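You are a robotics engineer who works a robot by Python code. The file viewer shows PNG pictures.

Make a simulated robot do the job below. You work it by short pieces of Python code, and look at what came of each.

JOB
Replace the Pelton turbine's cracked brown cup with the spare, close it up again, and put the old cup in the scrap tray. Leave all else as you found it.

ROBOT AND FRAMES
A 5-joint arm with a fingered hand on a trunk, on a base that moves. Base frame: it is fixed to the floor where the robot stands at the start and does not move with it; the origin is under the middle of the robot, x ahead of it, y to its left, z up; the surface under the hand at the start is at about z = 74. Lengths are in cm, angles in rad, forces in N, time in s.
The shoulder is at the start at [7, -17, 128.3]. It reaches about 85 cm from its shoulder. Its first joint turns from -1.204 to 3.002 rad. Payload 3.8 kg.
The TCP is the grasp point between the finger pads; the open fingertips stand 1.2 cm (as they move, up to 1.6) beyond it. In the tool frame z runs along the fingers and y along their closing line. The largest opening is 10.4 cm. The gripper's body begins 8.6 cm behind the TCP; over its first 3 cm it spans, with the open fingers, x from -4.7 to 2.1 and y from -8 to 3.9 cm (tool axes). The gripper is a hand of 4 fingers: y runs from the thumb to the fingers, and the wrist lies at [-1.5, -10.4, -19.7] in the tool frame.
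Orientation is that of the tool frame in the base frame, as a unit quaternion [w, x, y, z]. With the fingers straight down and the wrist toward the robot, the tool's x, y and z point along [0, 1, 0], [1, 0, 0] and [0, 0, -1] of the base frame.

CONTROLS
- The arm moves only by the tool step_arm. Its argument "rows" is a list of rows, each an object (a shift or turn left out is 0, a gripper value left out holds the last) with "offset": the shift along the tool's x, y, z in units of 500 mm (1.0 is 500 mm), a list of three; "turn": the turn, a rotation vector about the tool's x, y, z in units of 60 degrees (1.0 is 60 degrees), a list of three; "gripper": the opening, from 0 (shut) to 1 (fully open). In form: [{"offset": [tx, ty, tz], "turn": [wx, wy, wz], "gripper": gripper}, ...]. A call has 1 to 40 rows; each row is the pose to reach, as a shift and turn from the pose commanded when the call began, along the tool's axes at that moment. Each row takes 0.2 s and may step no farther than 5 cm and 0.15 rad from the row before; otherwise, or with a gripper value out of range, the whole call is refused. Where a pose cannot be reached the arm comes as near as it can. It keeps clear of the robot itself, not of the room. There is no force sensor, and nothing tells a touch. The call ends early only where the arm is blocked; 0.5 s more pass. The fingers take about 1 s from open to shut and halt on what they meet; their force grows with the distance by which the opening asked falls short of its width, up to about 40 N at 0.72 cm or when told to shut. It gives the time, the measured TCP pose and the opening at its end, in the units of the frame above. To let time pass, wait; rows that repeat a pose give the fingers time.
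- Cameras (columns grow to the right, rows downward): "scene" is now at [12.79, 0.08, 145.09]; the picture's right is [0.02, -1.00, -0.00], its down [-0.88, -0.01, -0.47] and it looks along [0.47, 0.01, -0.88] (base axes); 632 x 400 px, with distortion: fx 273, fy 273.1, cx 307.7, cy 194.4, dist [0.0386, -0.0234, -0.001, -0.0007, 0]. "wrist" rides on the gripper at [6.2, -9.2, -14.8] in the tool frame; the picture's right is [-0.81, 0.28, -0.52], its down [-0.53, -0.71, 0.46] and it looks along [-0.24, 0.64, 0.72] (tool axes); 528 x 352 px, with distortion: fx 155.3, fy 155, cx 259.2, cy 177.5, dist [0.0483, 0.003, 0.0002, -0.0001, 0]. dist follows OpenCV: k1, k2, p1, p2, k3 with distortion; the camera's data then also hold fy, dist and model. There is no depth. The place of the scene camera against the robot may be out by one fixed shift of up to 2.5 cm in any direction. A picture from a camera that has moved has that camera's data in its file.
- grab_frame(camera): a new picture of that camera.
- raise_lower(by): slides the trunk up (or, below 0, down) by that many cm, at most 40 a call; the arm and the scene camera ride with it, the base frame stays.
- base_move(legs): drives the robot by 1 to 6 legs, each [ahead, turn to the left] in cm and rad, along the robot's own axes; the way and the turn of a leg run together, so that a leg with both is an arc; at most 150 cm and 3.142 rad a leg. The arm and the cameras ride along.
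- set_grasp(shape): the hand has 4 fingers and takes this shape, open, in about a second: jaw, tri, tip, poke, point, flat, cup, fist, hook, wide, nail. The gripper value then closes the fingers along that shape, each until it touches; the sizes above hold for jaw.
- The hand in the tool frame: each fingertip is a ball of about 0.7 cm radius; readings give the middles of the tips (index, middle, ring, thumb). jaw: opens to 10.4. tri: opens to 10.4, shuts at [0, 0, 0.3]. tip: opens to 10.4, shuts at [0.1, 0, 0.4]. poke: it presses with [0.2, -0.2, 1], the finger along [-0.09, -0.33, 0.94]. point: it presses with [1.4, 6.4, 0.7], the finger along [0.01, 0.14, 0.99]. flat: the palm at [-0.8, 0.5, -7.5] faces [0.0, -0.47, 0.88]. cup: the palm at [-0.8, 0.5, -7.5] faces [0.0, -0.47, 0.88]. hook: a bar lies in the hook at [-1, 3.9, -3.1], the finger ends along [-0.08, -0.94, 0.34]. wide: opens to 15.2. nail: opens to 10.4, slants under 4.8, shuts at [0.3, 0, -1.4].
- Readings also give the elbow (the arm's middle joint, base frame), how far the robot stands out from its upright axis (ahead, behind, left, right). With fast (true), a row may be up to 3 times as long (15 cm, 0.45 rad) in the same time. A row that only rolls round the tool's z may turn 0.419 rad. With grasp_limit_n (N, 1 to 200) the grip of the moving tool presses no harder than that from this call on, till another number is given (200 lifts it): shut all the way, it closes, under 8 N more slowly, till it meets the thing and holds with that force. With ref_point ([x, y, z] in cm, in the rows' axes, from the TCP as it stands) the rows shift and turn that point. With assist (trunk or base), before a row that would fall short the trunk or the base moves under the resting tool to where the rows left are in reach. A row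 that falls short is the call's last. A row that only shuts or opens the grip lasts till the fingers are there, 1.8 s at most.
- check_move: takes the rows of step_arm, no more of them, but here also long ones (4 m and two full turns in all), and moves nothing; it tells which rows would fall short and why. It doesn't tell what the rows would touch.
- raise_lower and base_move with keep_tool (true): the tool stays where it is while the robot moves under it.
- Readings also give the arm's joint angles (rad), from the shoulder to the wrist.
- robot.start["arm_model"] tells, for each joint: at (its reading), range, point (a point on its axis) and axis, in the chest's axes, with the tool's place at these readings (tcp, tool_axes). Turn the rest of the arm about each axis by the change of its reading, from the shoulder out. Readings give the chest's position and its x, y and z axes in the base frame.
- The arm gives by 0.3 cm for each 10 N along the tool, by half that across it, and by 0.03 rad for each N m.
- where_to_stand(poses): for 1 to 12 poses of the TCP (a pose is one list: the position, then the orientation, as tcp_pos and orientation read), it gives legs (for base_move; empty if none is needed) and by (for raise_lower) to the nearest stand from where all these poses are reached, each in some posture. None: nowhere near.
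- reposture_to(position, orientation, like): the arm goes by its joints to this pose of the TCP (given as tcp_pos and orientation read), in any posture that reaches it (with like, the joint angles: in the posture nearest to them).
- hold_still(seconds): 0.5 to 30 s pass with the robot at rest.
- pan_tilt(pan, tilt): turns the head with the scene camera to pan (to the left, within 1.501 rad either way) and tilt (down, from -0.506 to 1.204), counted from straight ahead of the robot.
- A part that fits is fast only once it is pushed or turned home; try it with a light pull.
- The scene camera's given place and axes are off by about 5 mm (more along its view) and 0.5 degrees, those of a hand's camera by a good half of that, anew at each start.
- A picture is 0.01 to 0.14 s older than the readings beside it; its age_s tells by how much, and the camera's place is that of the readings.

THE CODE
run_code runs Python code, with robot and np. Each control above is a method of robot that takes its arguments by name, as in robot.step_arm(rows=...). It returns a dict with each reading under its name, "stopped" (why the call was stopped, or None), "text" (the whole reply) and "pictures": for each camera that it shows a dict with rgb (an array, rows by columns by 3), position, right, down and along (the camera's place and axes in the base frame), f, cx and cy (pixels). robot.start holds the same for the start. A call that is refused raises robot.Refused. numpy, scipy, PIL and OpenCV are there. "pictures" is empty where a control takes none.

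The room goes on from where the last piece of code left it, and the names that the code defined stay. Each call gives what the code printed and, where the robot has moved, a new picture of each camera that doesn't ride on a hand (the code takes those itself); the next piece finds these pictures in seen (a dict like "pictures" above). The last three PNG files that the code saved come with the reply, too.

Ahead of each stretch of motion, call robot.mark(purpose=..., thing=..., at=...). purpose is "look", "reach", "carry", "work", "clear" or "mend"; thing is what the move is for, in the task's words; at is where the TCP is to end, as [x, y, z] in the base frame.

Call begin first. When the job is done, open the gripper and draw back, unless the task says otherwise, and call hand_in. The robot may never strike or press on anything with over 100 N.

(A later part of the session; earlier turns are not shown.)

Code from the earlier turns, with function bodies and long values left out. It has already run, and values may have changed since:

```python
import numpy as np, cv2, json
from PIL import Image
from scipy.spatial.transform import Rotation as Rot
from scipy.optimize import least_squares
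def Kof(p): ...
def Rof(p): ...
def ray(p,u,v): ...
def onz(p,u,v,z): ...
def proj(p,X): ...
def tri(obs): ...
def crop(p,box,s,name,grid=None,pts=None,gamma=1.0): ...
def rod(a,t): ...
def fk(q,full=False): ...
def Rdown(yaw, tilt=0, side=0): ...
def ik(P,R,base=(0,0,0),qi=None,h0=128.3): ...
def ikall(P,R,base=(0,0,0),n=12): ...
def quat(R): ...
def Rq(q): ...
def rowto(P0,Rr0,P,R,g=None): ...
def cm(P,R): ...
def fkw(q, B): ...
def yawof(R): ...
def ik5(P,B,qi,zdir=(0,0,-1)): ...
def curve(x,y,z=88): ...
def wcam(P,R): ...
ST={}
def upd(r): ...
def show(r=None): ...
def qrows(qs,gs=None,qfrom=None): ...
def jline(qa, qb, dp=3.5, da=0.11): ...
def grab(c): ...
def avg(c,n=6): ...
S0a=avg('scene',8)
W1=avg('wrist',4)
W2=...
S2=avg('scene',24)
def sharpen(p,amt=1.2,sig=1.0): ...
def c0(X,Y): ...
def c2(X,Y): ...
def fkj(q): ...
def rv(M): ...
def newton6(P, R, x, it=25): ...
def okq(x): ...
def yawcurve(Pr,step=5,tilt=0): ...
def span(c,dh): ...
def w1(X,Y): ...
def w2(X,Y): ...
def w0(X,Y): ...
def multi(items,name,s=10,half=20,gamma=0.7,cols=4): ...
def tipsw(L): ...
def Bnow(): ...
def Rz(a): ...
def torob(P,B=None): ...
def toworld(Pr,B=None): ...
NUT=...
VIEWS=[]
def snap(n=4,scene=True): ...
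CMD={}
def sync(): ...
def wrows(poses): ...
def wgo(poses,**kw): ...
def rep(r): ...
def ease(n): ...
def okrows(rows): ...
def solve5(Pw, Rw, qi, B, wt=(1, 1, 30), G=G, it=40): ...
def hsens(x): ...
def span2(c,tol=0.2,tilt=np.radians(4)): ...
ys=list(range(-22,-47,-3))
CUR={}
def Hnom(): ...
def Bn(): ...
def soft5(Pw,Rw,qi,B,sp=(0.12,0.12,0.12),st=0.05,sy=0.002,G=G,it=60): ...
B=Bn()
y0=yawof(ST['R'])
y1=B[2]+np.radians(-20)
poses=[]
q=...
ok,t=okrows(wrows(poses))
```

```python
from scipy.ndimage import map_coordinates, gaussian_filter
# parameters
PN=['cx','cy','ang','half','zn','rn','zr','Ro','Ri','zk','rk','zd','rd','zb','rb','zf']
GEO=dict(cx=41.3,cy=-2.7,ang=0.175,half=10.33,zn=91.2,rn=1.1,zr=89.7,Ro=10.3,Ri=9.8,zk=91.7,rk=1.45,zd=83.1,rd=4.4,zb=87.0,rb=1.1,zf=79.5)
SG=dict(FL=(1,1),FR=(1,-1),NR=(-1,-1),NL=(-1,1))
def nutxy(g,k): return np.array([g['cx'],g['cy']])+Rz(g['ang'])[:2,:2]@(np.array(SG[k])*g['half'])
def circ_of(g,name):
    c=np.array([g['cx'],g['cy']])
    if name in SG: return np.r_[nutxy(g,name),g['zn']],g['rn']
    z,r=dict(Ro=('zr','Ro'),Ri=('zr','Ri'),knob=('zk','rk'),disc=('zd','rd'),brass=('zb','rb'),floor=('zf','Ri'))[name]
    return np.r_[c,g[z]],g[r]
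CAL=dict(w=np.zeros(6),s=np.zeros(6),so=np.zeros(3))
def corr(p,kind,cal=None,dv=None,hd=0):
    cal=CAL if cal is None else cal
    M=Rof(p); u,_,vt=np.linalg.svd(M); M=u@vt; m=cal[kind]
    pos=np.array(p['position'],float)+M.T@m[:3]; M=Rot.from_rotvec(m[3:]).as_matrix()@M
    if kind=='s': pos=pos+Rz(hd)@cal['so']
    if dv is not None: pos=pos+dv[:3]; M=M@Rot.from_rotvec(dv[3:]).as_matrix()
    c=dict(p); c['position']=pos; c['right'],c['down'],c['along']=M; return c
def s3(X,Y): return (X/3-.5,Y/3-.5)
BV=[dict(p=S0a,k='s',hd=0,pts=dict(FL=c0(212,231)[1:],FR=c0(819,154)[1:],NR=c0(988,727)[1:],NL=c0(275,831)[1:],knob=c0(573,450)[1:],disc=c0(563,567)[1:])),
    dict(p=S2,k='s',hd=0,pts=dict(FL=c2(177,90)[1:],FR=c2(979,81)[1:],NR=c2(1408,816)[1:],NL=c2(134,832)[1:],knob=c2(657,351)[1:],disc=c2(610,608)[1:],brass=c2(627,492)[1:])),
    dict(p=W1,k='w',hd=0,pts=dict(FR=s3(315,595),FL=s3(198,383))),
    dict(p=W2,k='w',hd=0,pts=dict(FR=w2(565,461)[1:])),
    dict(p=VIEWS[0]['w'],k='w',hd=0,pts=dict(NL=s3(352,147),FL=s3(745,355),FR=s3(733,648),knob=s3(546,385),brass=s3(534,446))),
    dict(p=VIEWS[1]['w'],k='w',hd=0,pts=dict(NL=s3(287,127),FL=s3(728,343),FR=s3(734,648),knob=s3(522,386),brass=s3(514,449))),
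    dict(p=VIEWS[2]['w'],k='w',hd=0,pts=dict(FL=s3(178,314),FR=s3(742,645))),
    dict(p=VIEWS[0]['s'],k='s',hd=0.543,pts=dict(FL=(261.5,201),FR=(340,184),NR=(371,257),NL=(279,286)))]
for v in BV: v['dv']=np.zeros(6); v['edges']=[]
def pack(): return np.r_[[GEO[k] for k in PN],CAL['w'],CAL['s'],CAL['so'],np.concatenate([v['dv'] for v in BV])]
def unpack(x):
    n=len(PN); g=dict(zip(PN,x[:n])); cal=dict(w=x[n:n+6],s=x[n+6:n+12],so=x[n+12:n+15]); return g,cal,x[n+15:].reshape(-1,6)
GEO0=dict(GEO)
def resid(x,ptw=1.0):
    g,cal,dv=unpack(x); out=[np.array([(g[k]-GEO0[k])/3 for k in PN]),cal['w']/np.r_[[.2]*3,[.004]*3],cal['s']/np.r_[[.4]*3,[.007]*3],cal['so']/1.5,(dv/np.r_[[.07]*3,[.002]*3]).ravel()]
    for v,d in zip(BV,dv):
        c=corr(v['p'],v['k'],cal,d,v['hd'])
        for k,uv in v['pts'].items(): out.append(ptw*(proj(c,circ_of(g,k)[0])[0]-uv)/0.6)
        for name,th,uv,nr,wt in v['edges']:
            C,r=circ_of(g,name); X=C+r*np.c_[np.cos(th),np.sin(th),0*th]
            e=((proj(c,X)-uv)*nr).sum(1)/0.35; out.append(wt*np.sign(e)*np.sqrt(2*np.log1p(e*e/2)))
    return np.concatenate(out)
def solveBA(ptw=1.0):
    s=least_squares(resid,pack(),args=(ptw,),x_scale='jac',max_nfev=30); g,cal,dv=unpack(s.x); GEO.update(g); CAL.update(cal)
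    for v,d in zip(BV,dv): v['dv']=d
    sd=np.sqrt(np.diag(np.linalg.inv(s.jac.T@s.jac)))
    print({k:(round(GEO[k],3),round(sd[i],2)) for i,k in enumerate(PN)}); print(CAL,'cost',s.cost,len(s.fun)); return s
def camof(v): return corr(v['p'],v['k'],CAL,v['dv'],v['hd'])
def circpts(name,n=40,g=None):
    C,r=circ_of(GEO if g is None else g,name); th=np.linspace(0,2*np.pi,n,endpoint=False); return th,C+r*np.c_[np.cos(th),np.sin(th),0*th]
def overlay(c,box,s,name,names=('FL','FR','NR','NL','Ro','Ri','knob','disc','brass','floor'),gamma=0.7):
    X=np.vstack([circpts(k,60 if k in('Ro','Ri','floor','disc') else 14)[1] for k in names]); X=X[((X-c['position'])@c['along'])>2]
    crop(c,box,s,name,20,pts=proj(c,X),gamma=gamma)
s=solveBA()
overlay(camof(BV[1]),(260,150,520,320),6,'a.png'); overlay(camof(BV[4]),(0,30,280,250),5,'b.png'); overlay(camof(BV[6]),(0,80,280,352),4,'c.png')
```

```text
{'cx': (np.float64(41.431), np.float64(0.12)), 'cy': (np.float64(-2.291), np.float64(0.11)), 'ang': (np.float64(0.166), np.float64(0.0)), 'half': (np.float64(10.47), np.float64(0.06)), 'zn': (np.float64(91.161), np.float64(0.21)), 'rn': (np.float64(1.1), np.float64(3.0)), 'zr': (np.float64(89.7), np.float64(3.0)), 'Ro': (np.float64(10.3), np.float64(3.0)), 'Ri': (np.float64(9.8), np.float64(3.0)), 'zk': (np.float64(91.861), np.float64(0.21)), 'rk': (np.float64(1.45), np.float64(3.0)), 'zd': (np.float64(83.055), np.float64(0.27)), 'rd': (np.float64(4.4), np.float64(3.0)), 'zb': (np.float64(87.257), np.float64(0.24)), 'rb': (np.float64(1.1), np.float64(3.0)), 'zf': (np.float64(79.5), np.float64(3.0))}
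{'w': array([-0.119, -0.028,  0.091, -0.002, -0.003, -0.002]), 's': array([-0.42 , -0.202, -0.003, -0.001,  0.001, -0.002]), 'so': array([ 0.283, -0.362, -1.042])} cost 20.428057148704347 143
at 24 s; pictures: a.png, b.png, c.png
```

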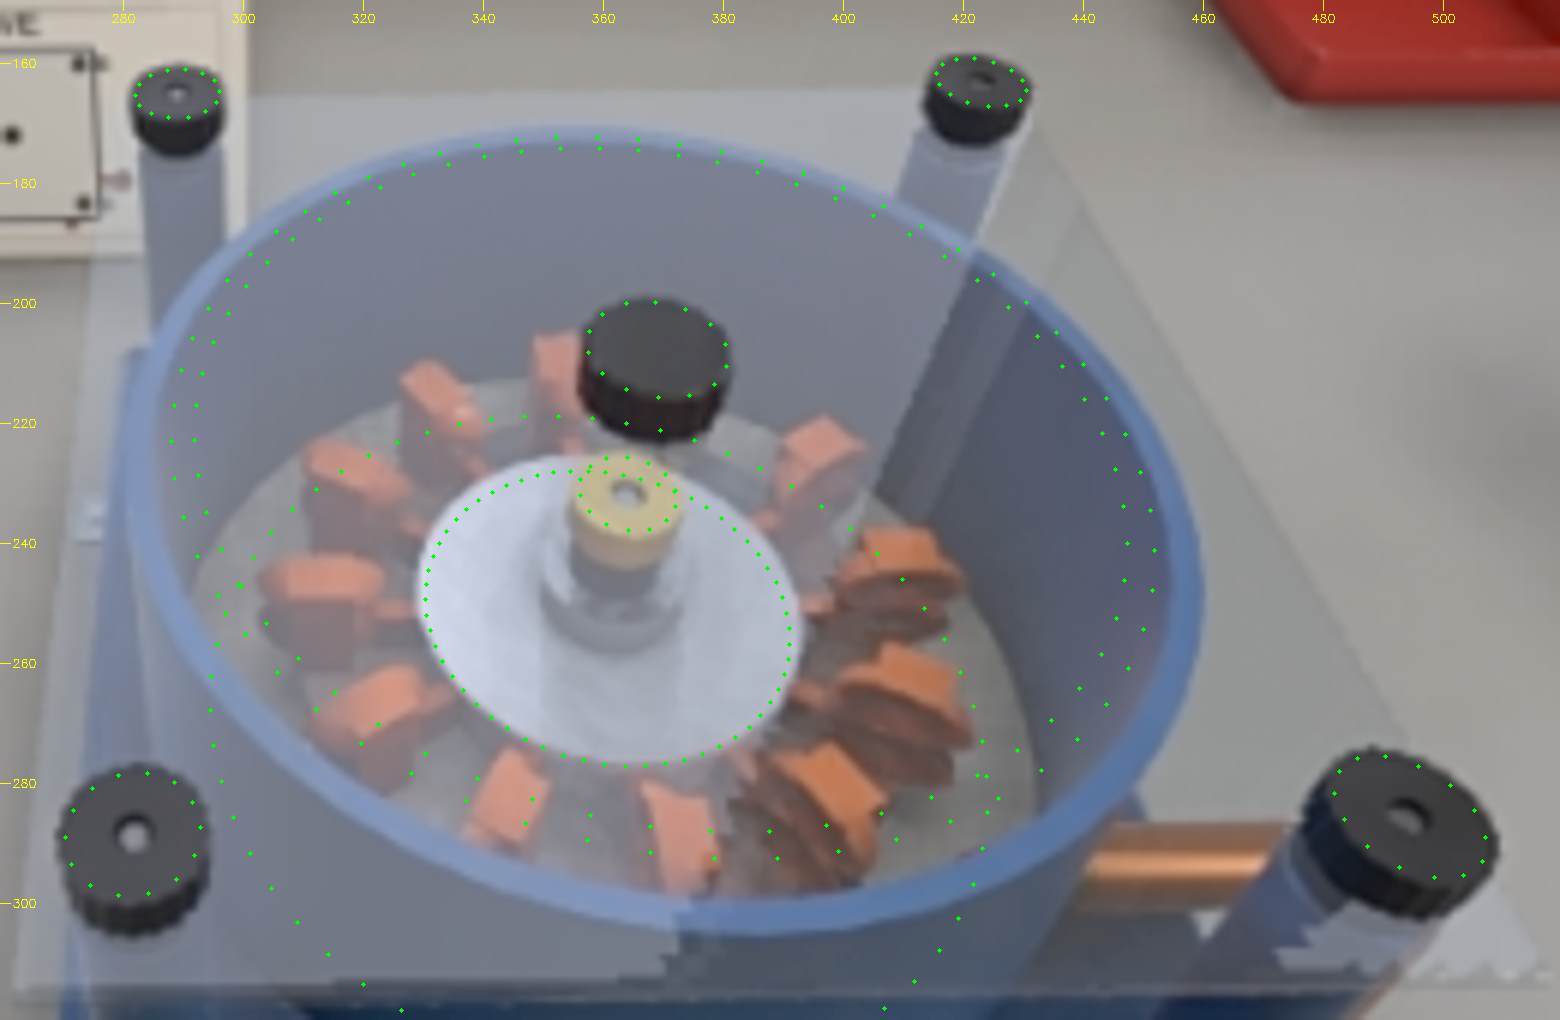

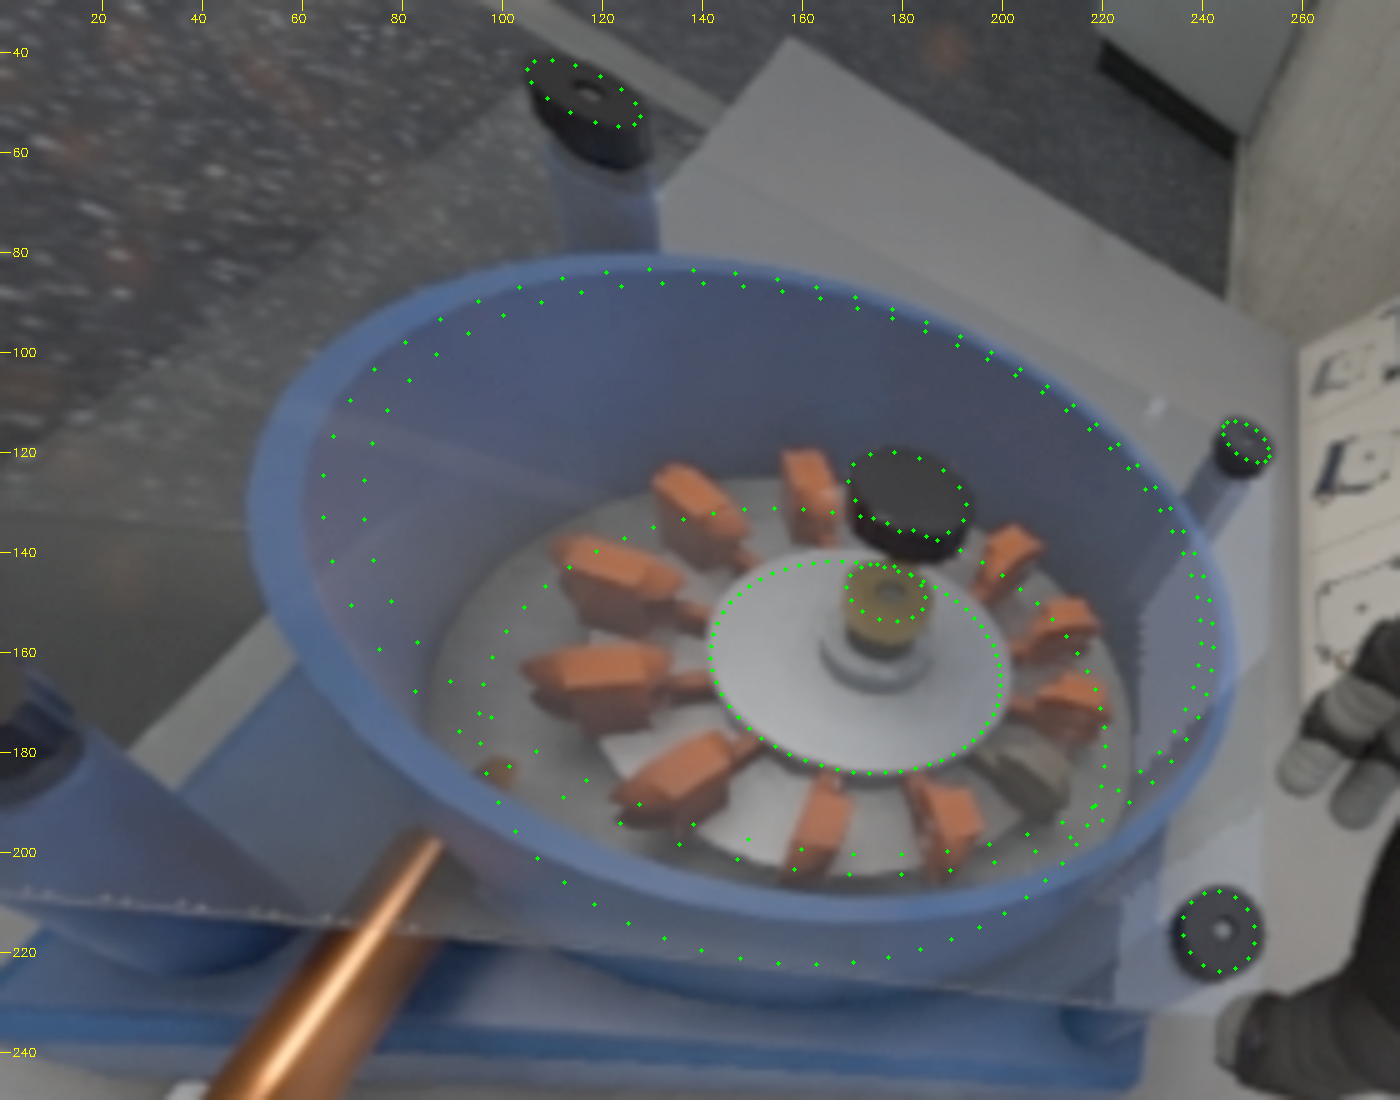

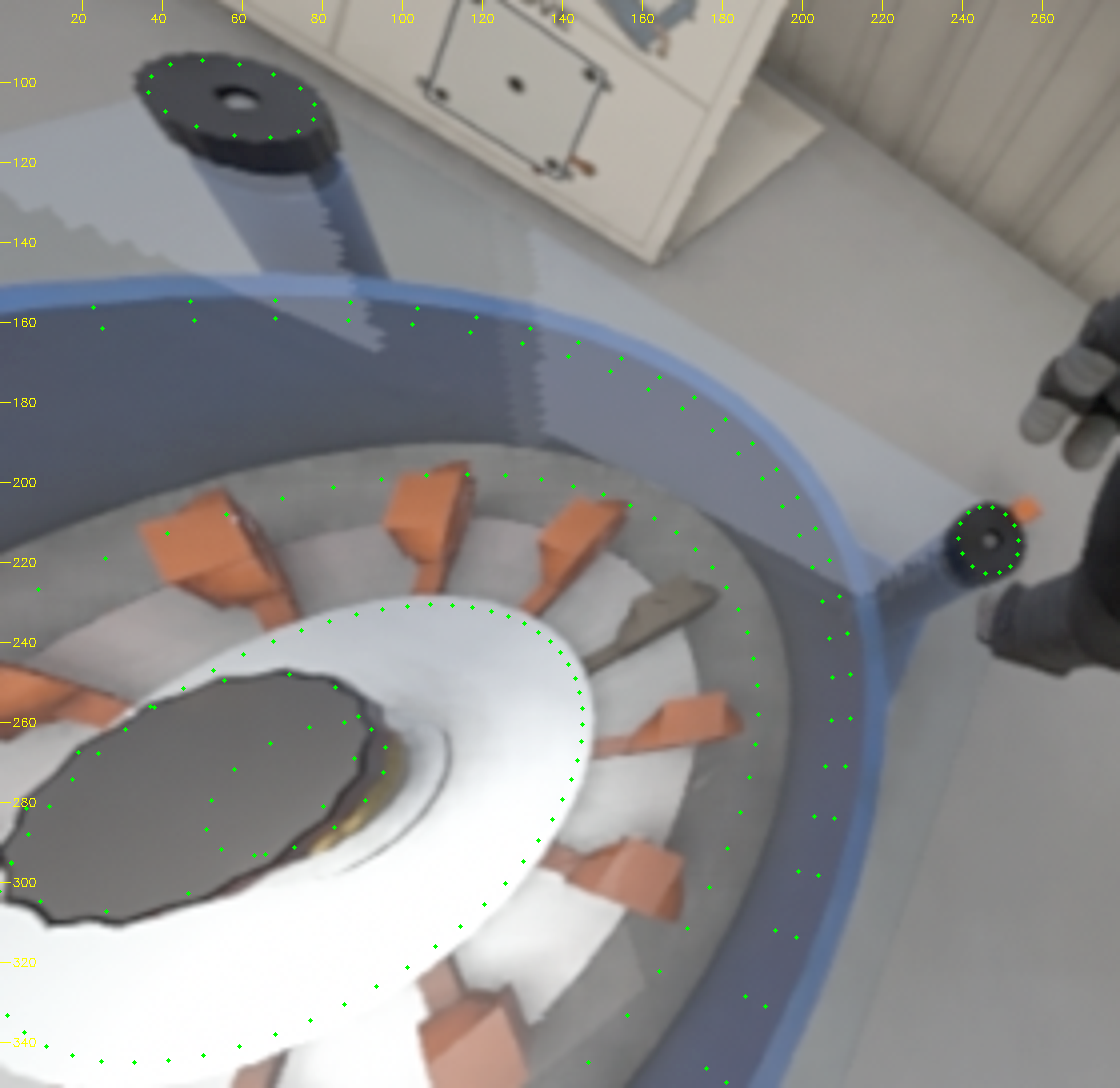

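```python
PN+=['hn','hk']; GEO.update(Ro=11.15,Ri=10.6,rd=4.6,rn=1.2,rk=1.5,zf=80.1,hn=0.95,hk=1.4,zr=89.6,zd=83.2); GEO0=dict(GEO)
_circ=circ_of
def circ_of(g,name):
    if name.endswith('_b'):
        C,r=_circ(g,name[:-2]); return C-[0,0,g['hk'] if name=='knob_b' else g['hn']],r
    return _circ(g,name)
def findedge(img,uv,nr,rng=2.0,minq=3.0,pol=0):
    ts=np.arange(-rng-1,rng+1.01,0.25); tg=np.c_[-nr[:,1],nr[:,0]]; prof=0
    for o in (-0.7,0,0.7):
        Q=uv[:,None,:]+ts[None,:,None]*nr[:,None,:]+o*tg[:,None,:]
        prof=prof+np.stack([map_coordinates(img[...,c],[Q[...,1],Q[...,0]],order=3,mode='nearest',prefilter=False) for c in range(3)],-1)/3
    d=(prof[:,4:]-prof[:,:-4]); tt=ts[2:-2]
    m=np.linalg.norm(d,axis=2) if pol==0 else np.maximum(pol*d.sum(2)/np.sqrt(3),0)
    out=np.zeros_like(uv); ok=np.zeros(len(uv),bool)
    for i in range(len(uv)):
        j=int(np.argmax(m[i]))
        if 0<j<len(tt)-1 and m[i,j]>minq:
            a,b,c=m[i,j-1:j+2]; t=tt[j]+0.25*0.5*(a-c)/(a-2*b+c-1e-9); out[i]=uv[i]+t*nr[i]; ok[i]=True
    return out,ok
def edges_for(c,name,C,r,n,arc=None,rng=2.0,pol=0,mask=None):
    th=np.linspace(0,2*np.pi,n,endpoint=False); D=np.c_[np.cos(th),np.sin(th),0*th]; X=C+r*D
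    hv=C-c['position']; hv[2]=0; hv/=np.linalg.norm(hv); k=((X-c['position'])@c['along'])>3
    if arc=='far': k&=D@hv>0.05
    if arc=='near': k&=D@hv<-0.25
    th=th[k];D=D[k];X=X[k]
    if len(th)==0: return None
    uv=proj(c,X); tg=proj(c,X+0.01*np.c_[-D[:,1],D[:,0],0*th])-uv; tg/=np.linalg.norm(tg,axis=1)[:,None]; nr=np.c_[tg[:,1],-tg[:,0]]
    sg=np.sign(((proj(c,X+0.01*D)-uv)*nr).sum(1)); nr*=sg[:,None]
    H,Wd=c['rgb'].shape[:2]; k=(uv[:,0]>4)&(uv[:,0]<Wd-5)&(uv[:,1]>4)&(uv[:,1]<H-5)
    if mask is not None: k&=mask(uv)
    if not k.any(): return None
    e,ok=findedge(c['rgb'].astype(float),uv[k],nr[k],rng,pol=pol)
    return th[k][ok],e[ok],nr[k][ok]
def collect(v,rng):
    c=camof(v); v['edges']=[]
    spec=[('Ro',90,None,0),('Ri',90,None,0),('disc',50,None,0),('floor',70,'far',0),('knob',20,'far',1),('knob_b',20,'near',1)]+[(k,20,'far',1) for k in SG]+[(k+'_b',20,'near',1) for k in SG]
    for name,n,arc,pol in spec:
        if name in v.get('skip',()): continue
        C,r=circ_of(GEO,name); E=edges_for(c,name,C,r,n,arc,rng if name not in('Ro','Ri') else min(rng,1.2),pol)
        if E is not None and len(E[0]): v['edges'].append((name,*E,0.5))
BV[3]['skip']=('disc','floor','Ri','NL','NL_b','NR','NR_b','knob','knob_b','FL','FL_b')
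BV[0]['skip']=('NL','NL_b','knob_b');BV[7]['skip']=('NL','NL_b','knob_b'); BV[6]['skip']=('knob_b',)
for it in range(3):
    for v in BV: collect(v,2.5 if it==0 else 1.5)
    s=solveBA(0.7)
print({k:nutxy(GEO,k) for k in SG}); print(np.array([v['dv'] for v in BV]))
nm=('FL','FR','NR','NL','FL_b','FR_b','NR_b','NL_b','Ro','Ri','knob','knob_b','disc','brass','floor')
overlay(camof(BV[1]),(260,150,520,320),6,'a.png',nm); overlay(camof(BV[3]),(130,30,230,130),10,'b.png',nm); overlay(camof(BV[6]),(0,80,280,352),4,'c.png',nm)
```

```text
{'cx': (np.float64(41.416), np.float64(0.09)), 'cy': (np.float64(-2.293), np.float64(0.09)), 'ang': (np.float64(0.166), np.float64(0.0)), 'half': (np.float64(10.469), np.float64(0.04)), 'zn': (np.float64(91.281), np.float64(0.17)), 'rn': (np.float64(1.233), np.float64(0.01)), 'zr': (np.float64(89.376), np.float64(0.17)), 'Ro': (np.float64(11.311), np.float64(0.04)), 'Ri': (np.float64(10.703), np.float64(0.04)), 'zk': (np.float64(92.009), np.float64(0.17)), 'rk': (np.float64(1.525), np.float64(0.02)), 'zd': (np.float64(83.565), np.float64(0.17)), 'rd': (np.float64(4.588), np.float64(0.02)), 'zb': (np.float64(87.323), np.float64(0.2)), 'rb': (np.float64(1.1), np.float64(3.0)), 'zf': (np.float64(80.283), np.float64(0.18)), 'hn': (np.float64(1.094), np.float64(0.04)), 'hk': (np.float64(1.343), np.float64(0.08))}
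{'w': array([-0.205, -0.036,  0.093, -0.002, -0.003, -0.003]), 's': array([-0.278, -0.32 , -0.073, -0.   , -0.   , -0.   ]), 'so': array([ 0.24 , -0.162, -1.151])} cost 161.55976755529318 1839
{'cx': (np.float64(41.436), np.float64(0.08)), 'cy': (np.float64(-2.29), np.float64(0.09)), 'ang': (np.float64(0.166), np.float64(0.0)), 'half': (np.float64(10.464), np.float64(0.03)), 'zn': (np.float64(91.244), np.float64(0.16)), 'rn': (np.float64(1.24), np.float64(0.01)), 'zr': (np.float64(89.293), np.float64(0.16)), 'Ro': (np.float64(11.345), np.float64(0.04)), 'Ri': (np.float64(10.731), np.float64(0.03)), 'zk': (np.float64(91.968), np.float64(0.16)), 'rk': (np.float64(1.532), np.float64(0.02)), 'zd': (np.float64(83.517), np.float64(0.17)), 'rd': (np.float64(4.594), np.float64(0.02)), 'zb': (np.float64(87.283), np.float64(0.2)), 'rb': (np.float64(1.1), np.float64(3.0)), 'zf': (np.float64(80.187), np.float64(0.17)), 'hn': (np.float64(1.074), np.float64(0.04)), 'hk': (np.float64(1.329), np.float64(0.08))}
{'w': array([-0.23 , -0.062,  0.099, -0.001, -0.004, -0.002]), 's': array([-0.23 , -0.23 , -0.001,  0.   , -0.   , -0.001]), 'so': array([ 0.294, -0.12 , -1.012])} cost 123.56598623221906 2021
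{'cx': (np.float64(41.441), np.float64(0.08)), 'cy': (np.float64(-2.286), np.float64(0.09)), 'ang': (np.float64(0.166), np.float64(0.0)), 'half': (np.float64(10.465), np.float64(0.03)), 'zn': (np.float64(91.244), np.float64(0.16)), 'rn': (np.float64(1.241), np.float64(0.01)), 'zr': (np.float64(89.291), np.float64(0.16)), 'Ro': (np.float64(11.346), np.float64(0.03)), 'Ri': (np.float64(10.733), np.float64(0.03)), 'zk': (np.float64(91.967), np.float64(0.16)), 'rk': (np.float64(1.532), np.float64(0.02)), 'zd': (np.float64(83.515), np.float64(0.16)), 'rd': (np.float64(4.594), np.float64(0.02)), 'zb': (np.float64(87.282), np.float64(0.2)), 'rb': (np.float64(1.1), np.float64(3.0)), 'zf': (np.float64(80.187), np.float64(0.17)), 'hn': (np.float64(1.07), np.float64(0.04)), 'hk': (np.float64(1.33), np.float64(0.08))}
{'w': array([-0.229, -0.061,  0.098, -0.001, -0.004, -0.003]), 's': array([-0.236, -0.224,  0.004,  0.   , -0.   , -0.001]), 'so': array([ 0.297, -0.118, -1.   ])} cost 131.058631942556 2042
{'FL': array([50.034,  9.764]), 'FR': array([ 53.491, -10.879]), 'NR': array([ 32.847, -14.336]), 'NL': array([29.39 ,  6.307])}
[[ 0.013  0.013  0.017 -0.     0.    -0.   ]
 [-0.015  0.005 -0.02  -0.    -0.     0.   ]
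 [-0.007  0.01   0.006  0.    -0.    -0.001]
 [ 0.046 -0.02   0.046 -0.002  0.001  0.001]
 [-0.057 -0.091  0.034  0.001 -0.002 -0.   ]
 [ 0.025  0.069 -0.067  0.     0.001 -0.   ]
 [-0.015  0.029 -0.018  0.     0.001 -0.   ]
 [ 0.012 -0.014  0.     0.001 -0.     0.   ]]
at 24 s; pictures: a.png, b.png, c.png
```

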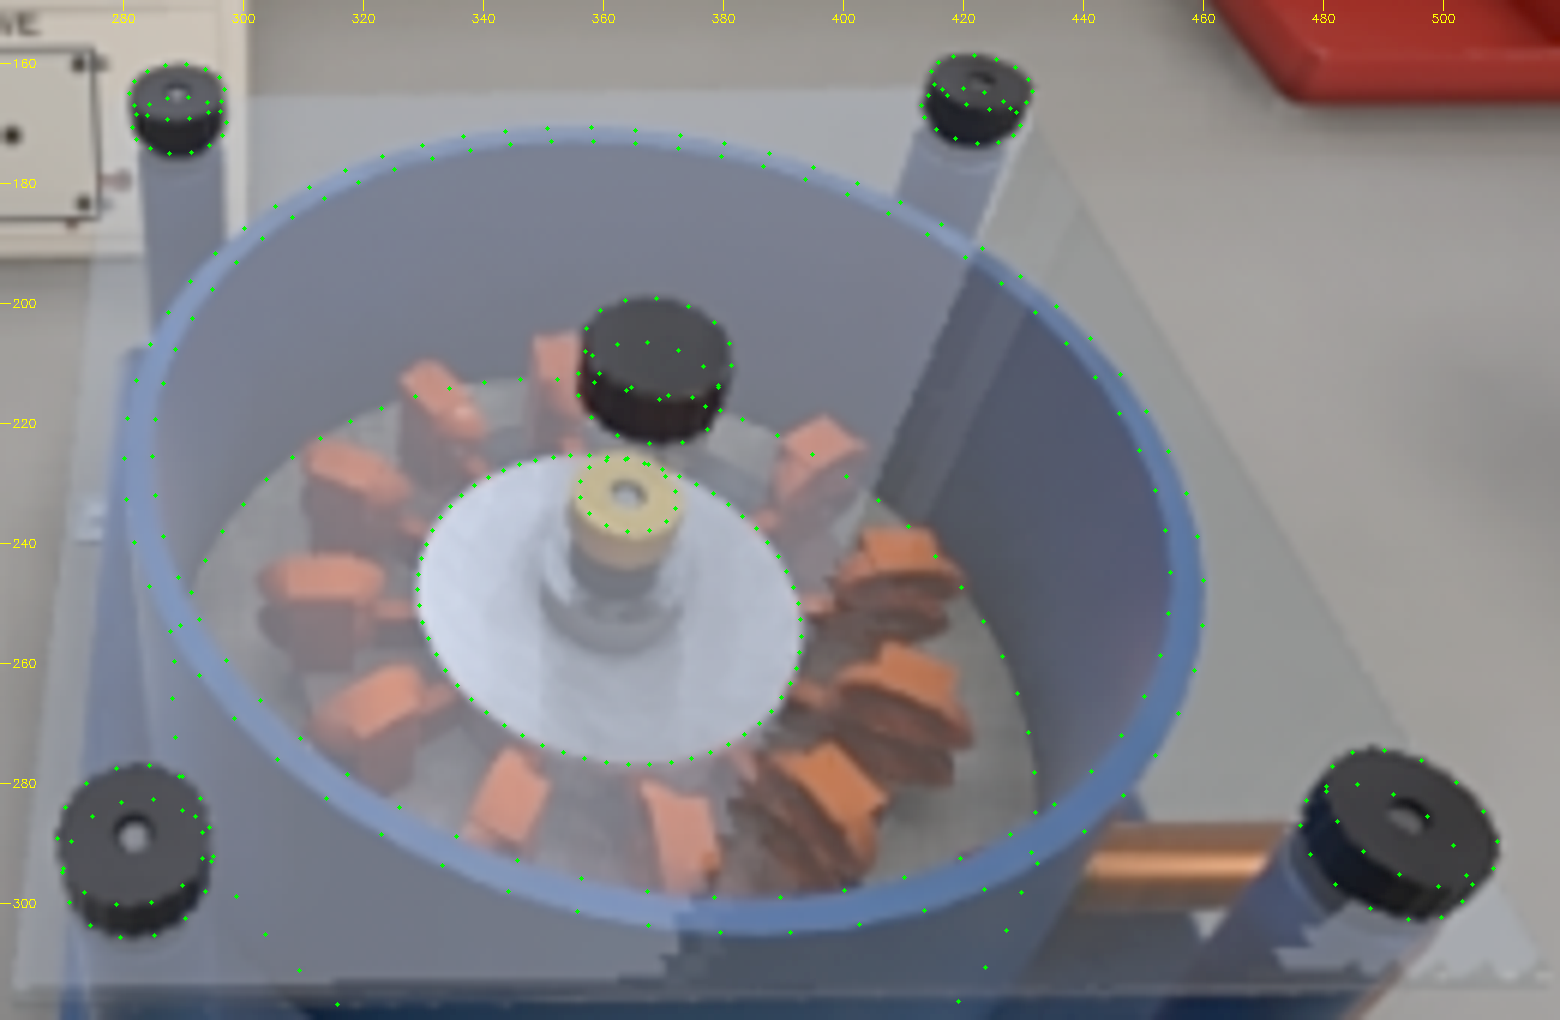

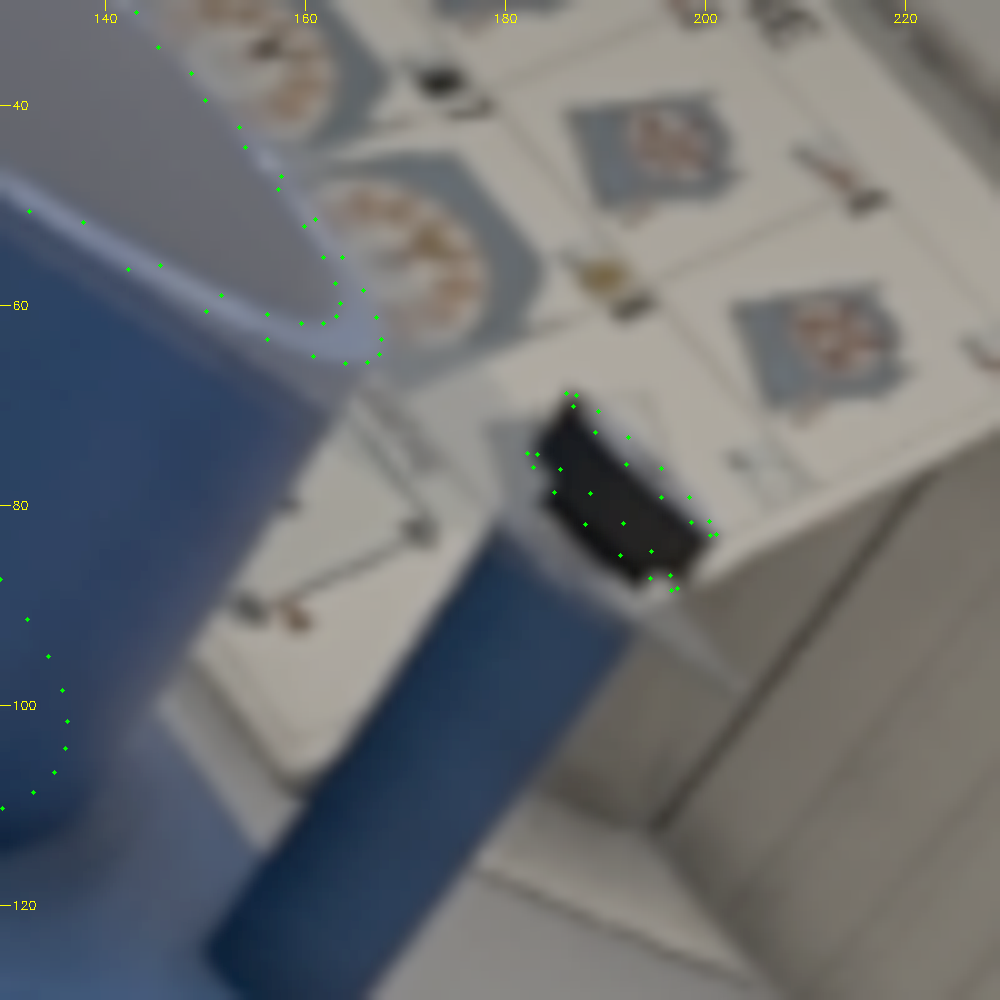

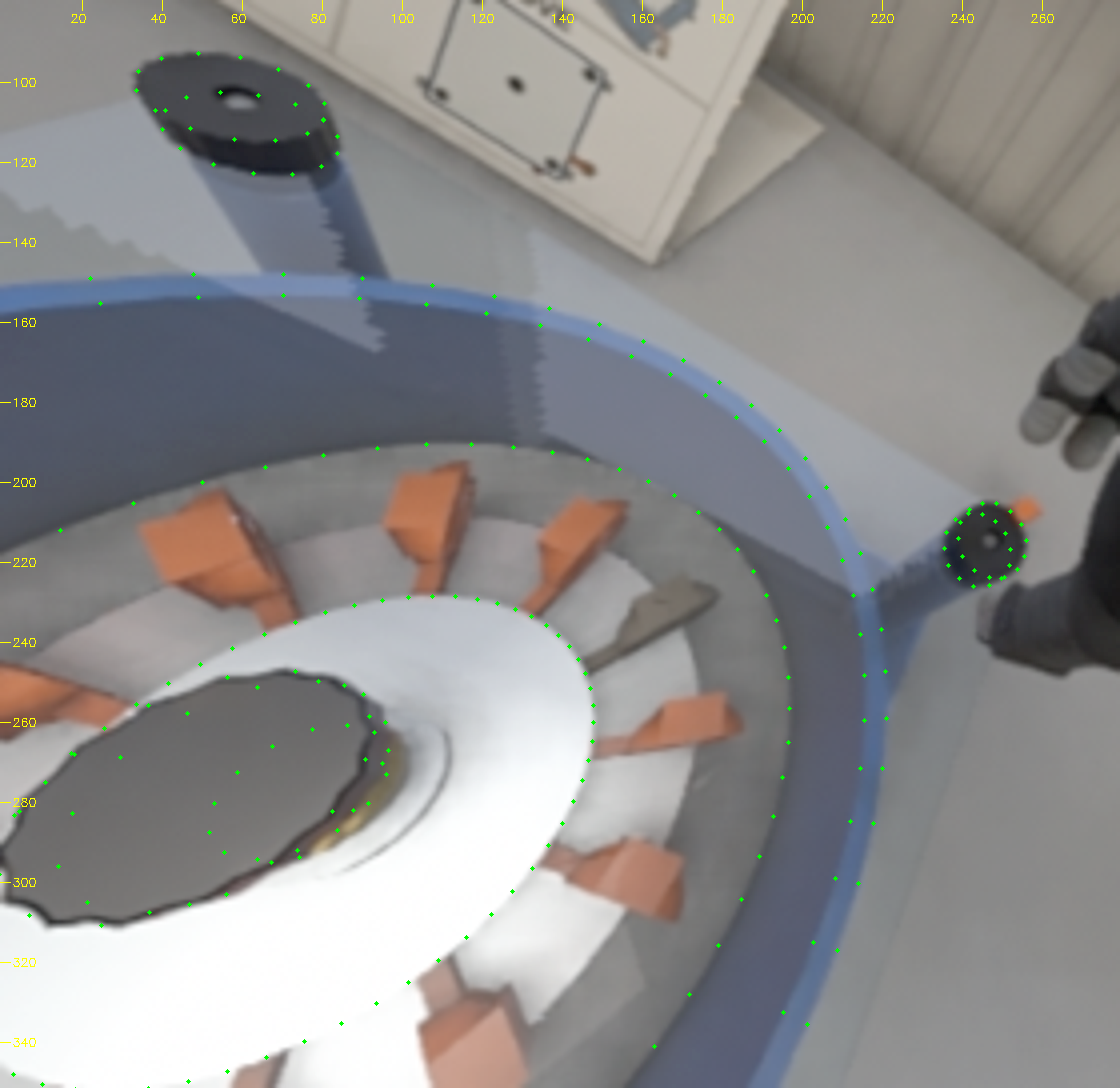

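```python
def trunk(by):
    h0=Hnom(); r=upd(robot.raise_lower(by=float(by)))
    CMD['P']=CMD['P']+[0,0,by]; r['e']=ST['P']-CMD['P']; r['er']=rv(ST['R']@CMD['R'].T)
    if r['stopped']: print('!!',r['stopped'])
    return r
r=trunk(-2.95); rep(r); print(Hnom(),fkw(ST['q'],Bnow())[0])
V=snap()
def wc(V): return corr(V['w'],'w')
def sc(V): return corr(V['s'],'s',hd=V['B'][2])
def tipsV(V): return V['P']+V['tips']@V['R'].T
c=wc(V); crop(c,(215,170,305,260),10,'a.png',10,pts=proj(c,np.vstack([tipsV(V),circpts('FR',16)[1]])),gamma=0.6)
```

```text
t 25.2 P [ 53.45 -11.04  91.14] yaw 11.4 err [-0.05  -0.04   0.119] [0.001 0.002 0.006] q [-1.075  2.101  2.149 -0.815  2.393] h 130.73 g 4.68
130.7 [ 53.507 -10.924  91.154]
at 25 s; pictures: scene, a.png
```

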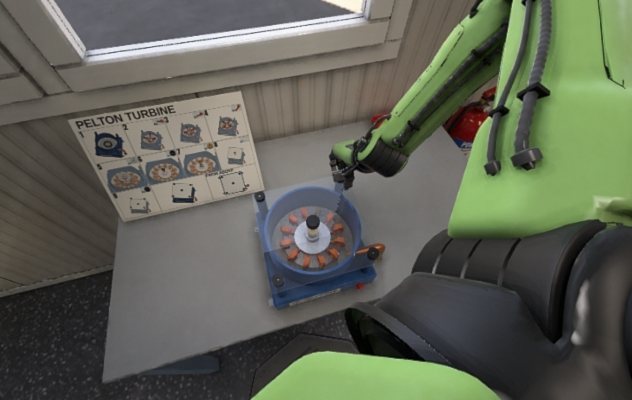

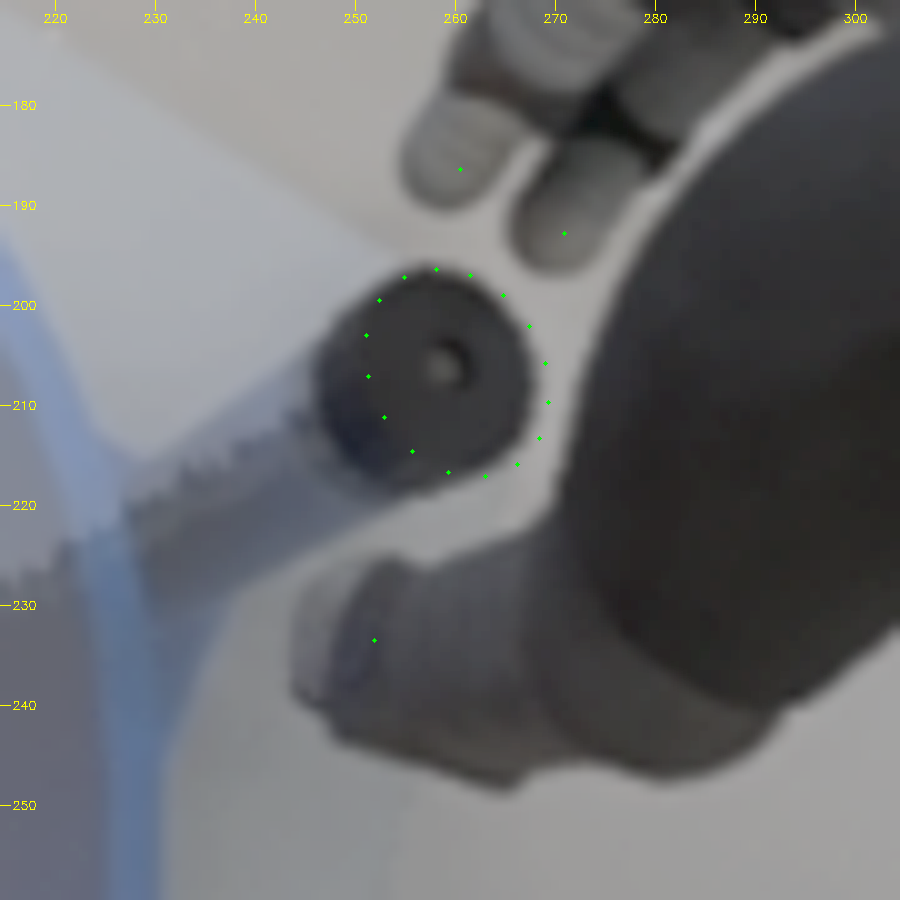

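```python
def meas():
    p,r=fkw(ST['q'],Bnow()); return 0.6*ST['P']+0.4*p, rod(np.array([0,0,1.]),0)@Rot.from_rotvec(0.4*rv(r@ST['R'].T)).as_matrix()@ST['R']
def rebase(a=0.6):
    p,r=meas(); CMD['P']=CMD['P']+a*(p-CMD['P']); CMD['R']=Rot.from_rotvec(a*rv(r@CMD['R'].T)).as_matrix()@CMD['R']
rebase(0.7); print(CMD['P'])
G=np.array([0,0.03,0.38])
def arc(C,ya,yb,q,B=None,dz=0,step=8.0,sp=0.1,st=0.05,eased=True):
    # turn about the upright axis through C (tool point G stays on C); yaws in degrees from the robot's heading
    B=Bn() if B is None else B; n=max(1,int(np.ceil(abs(yb-ya)*(1.25 if eased else 1)/step))); out=[]
    for s in (ease(n) if eased else np.linspace(0,1,n+1)[1:]):
        Cw=np.array(C,float)+[0,0,dz*s]; Rw=Rdown(B[2]+np.radians(ya+(yb-ya)*s))
        q,P,R,e=soft5(Cw,Rw,q,B,sp=(sp,)*3,st=st,G=G); out.append(dict(P=P-e,R=R,q=q,e=e,tilt=np.degrees(rv(R@Rw.T)),yaw=ya+(yb-ya)*s))
    return out
Cfr=np.r_[nutxy(GEO,'FR'),90.78]
A=arc(Cfr,-20,48,ST['q'],step=7.5)
for a in A: print(round(a['yaw']),a['P'],a['e'],a['tilt'],a['q'])
print(okrows(wrows([(a['P'],a['R']) for a in A]))[1])
```

```text
[ 53.481 -10.996  91.108]
-16 [ 53.466 -10.884  91.16 ] [ 0.    -0.001  0.002] [-0.411  0.661 -0.   ] [-1.054  2.074  2.138 -0.764  2.315]
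-12 [ 53.472 -10.884  91.161] [-0.    -0.002  0.005] [-0.773  1.472 -0.   ] [-1.025  2.032  2.117 -0.683  2.202]
-6 [ 53.477 -10.886  91.161] [-0.001 -0.005  0.008] [-0.863  2.042 -0.   ] [-0.992  1.979  2.091 -0.585  2.07 ]
0 [ 53.479 -10.89   91.161] [-0.003 -0.008  0.012] [-0.69   2.119  0.   ] [-0.96   1.923  2.06  -0.479  1.926]
7 [ 53.478 -10.895  91.161] [-0.004 -0.01   0.014] [-0.401  1.592  0.   ] [-0.931  1.871  2.027 -0.372  1.78 ]
14 [ 53.474 -10.899  91.16 ] [-0.004 -0.008  0.011] [-0.206  0.705  0.   ] [-0.911  1.835  1.993 -0.268  1.644]
21 [ 53.475 -10.901  91.16 ] [-0.006 -0.008  0.012] [-0.364  0.309 -0.   ] [-0.907  1.834  1.953 -0.159  1.541]
28 [ 53.476 -10.894  91.161] [-0.015 -0.021  0.031] [-1.669  0.117 -0.001] [-0.92   1.87   1.919 -0.071  1.468]
34 [ 53.475 -10.884  91.161] [-0.022 -0.03   0.044] [-3.357 -0.481 -0.002] [-0.936  1.913  1.894 -0.006  1.403]
40 [ 53.473 -10.876  91.161] [-0.026 -0.034  0.051] [-4.771 -1.226 -0.002] [-0.951  1.952  1.874  0.047  1.344]
44 [ 53.471 -10.87   91.161] [-0.028 -0.035  0.054] [-5.796 -1.933 -0.002] [-0.964  1.983  1.856  0.09   1.294]
48 [ 53.469 -10.866  91.16 ] [-0.029 -0.036  0.055] [-6.458 -2.489 -0.002] [-0.973  2.006  1.843  0.122  1.256]
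every row is in reach
fingertips at the last pose, as now bent (base frame): [[53.4, -7.9, 90.3], [55.0, -8.1, 90.4], [55.6, -11.4, 96.9], [53.0, -14.0, 91.1]]
at 25 s; pictures: scene
```

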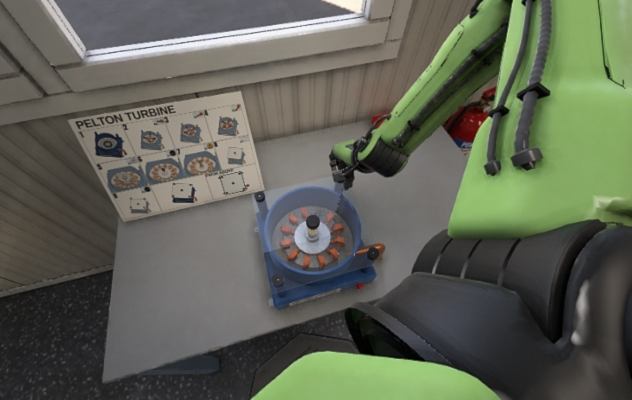

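```python
robot.mark(purpose='work',thing='far right thumb nut: unscrew',at=[53.5,-10.9,91.2])
Cfr=np.r_[nutxy(GEO,'FR'),90.82]
a0=arc(Cfr,-20,-20,ST['q'],sp=0.16)[0]
r=wgo([(a0['P'],a0['R']),(a0['P'],a0['R'],0.0)],grasp_limit_n=25); rep(r); print(ST['tips'])
Va=snap(scene=False)
A=arc(Cfr,-20,46,ST['q'],step=7.5,sp=0.16)
ok,t=okrows(wrows([(a['P'],a['R']) for a in A])); print(ok,A[-1]['e'],A[-1]['tilt'])
if ok:
    r=wgo([(a['P'],a['R']) for a in A]); rep(r); print(ST['tips'])
Vb=snap(scene=False)
def pair(Vs,name='a.png',box=(225,170,305,250),s=8,gamma=0.55,fn=None):
    T=[]
    for V in Vs:
        c=wc(V); crop(c,box,s,'_t.png',10,pts=None if fn is None else proj(c,fn(V)),gamma=gamma); T.append(np.array(Image.open('_t.png')))
    import os; os.remove('_t.png')
    Image.fromarray(np.hstack(T)).save(name)
pair([Va,Vb])
```

```text
t 27.2 P [ 53.58 -10.99  91.1 ] yaw 10.9 err [ 0.12  -0.104 -0.1  ] [ 0.    -0.004 -0.004] q [-1.08   2.112  2.155 -0.834  2.412] h 130.66 g 1.67
[[ 0.86  1.4   0.43]
 [-0.75  1.39  0.43]
 [-2.49 -0.74 -5.97]
 [-0.02 -1.75  0.29]]
True [-0.067 -0.081  0.123] [-5.01  -2.215 -0.002]
t 29.9 P [ 53.57 -10.79  91.22] yaw 77.1 err [0.101 0.085 0.019] [ 0.002 -0.004  0.003] q [-0.953  1.965  1.852  0.117  1.257] h 130.56 g 1.45
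[[ 1.02  1.24  0.45]
 [-0.98  1.25  0.3 ]
 [-2.61 -0.55 -6.59]
 [-0.06 -1.81  0.2 ]]
at 30 s; pictures: scene, a.png
```

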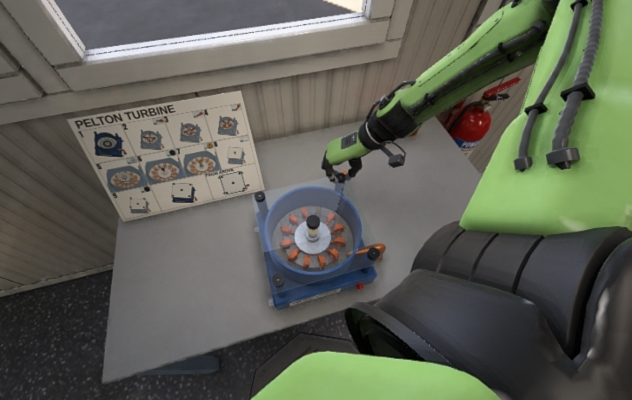

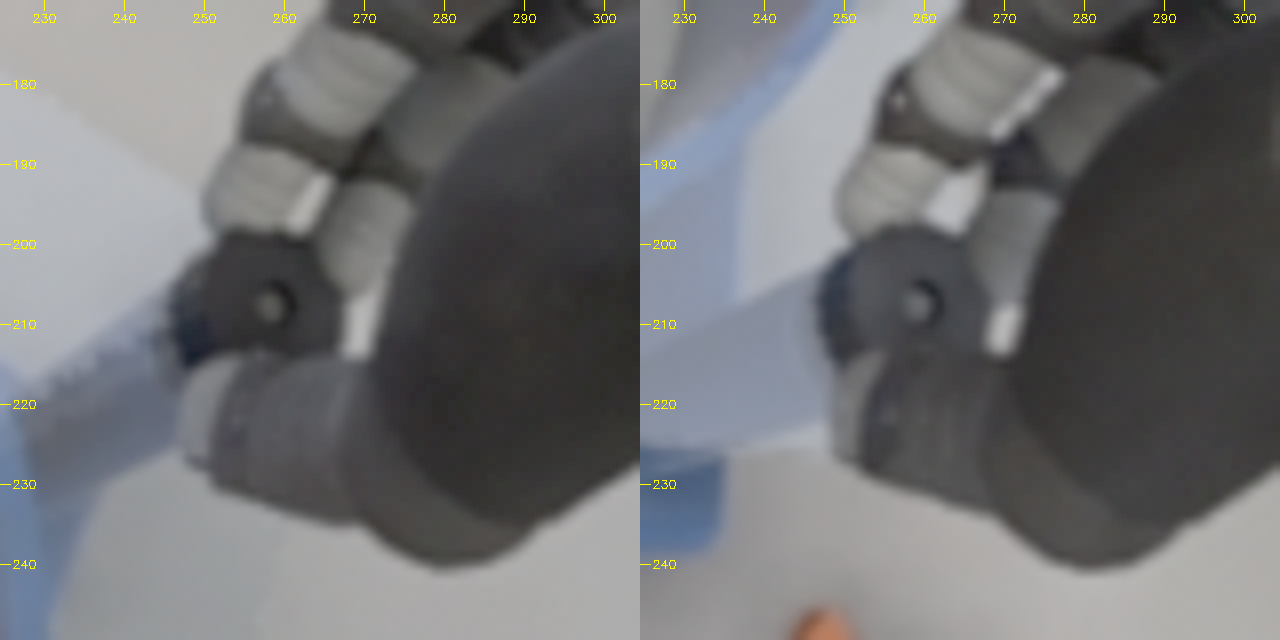

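```python
A=arc(Cfr,46,-20,ST['q'],step=8.2,sp=0.16)
GO=0.34
poses=[(CMD['P'],CMD['R'],GO)]+[(a['P'],a['R'],GO) for a in A]
ok,t=okrows(wrows(poses)); print(ok)
r=wgo(poses); rep(r); print(ST['tips'])
Vc=snap(8,scene=False)
pair([VIEWS[3],Vc],box=(235,185,285,235),s=14)
```

```text
True
t 33.6 P [ 53.61 -10.82  91.17] yaw 11.2 err [ 0.15   0.066 -0.03 ] [-0.003  0.001  0.001] q [-1.079  2.11   2.152 -0.826  2.407] h 130.67 g 3.45
[[ 0.92  2.52  0.4 ]
 [-0.92  2.54  0.48]
 [-2.51 -0.69 -5.45]
 [-0.13 -2.6   0.37]]
at 34 s; pictures: scene, a.png
```

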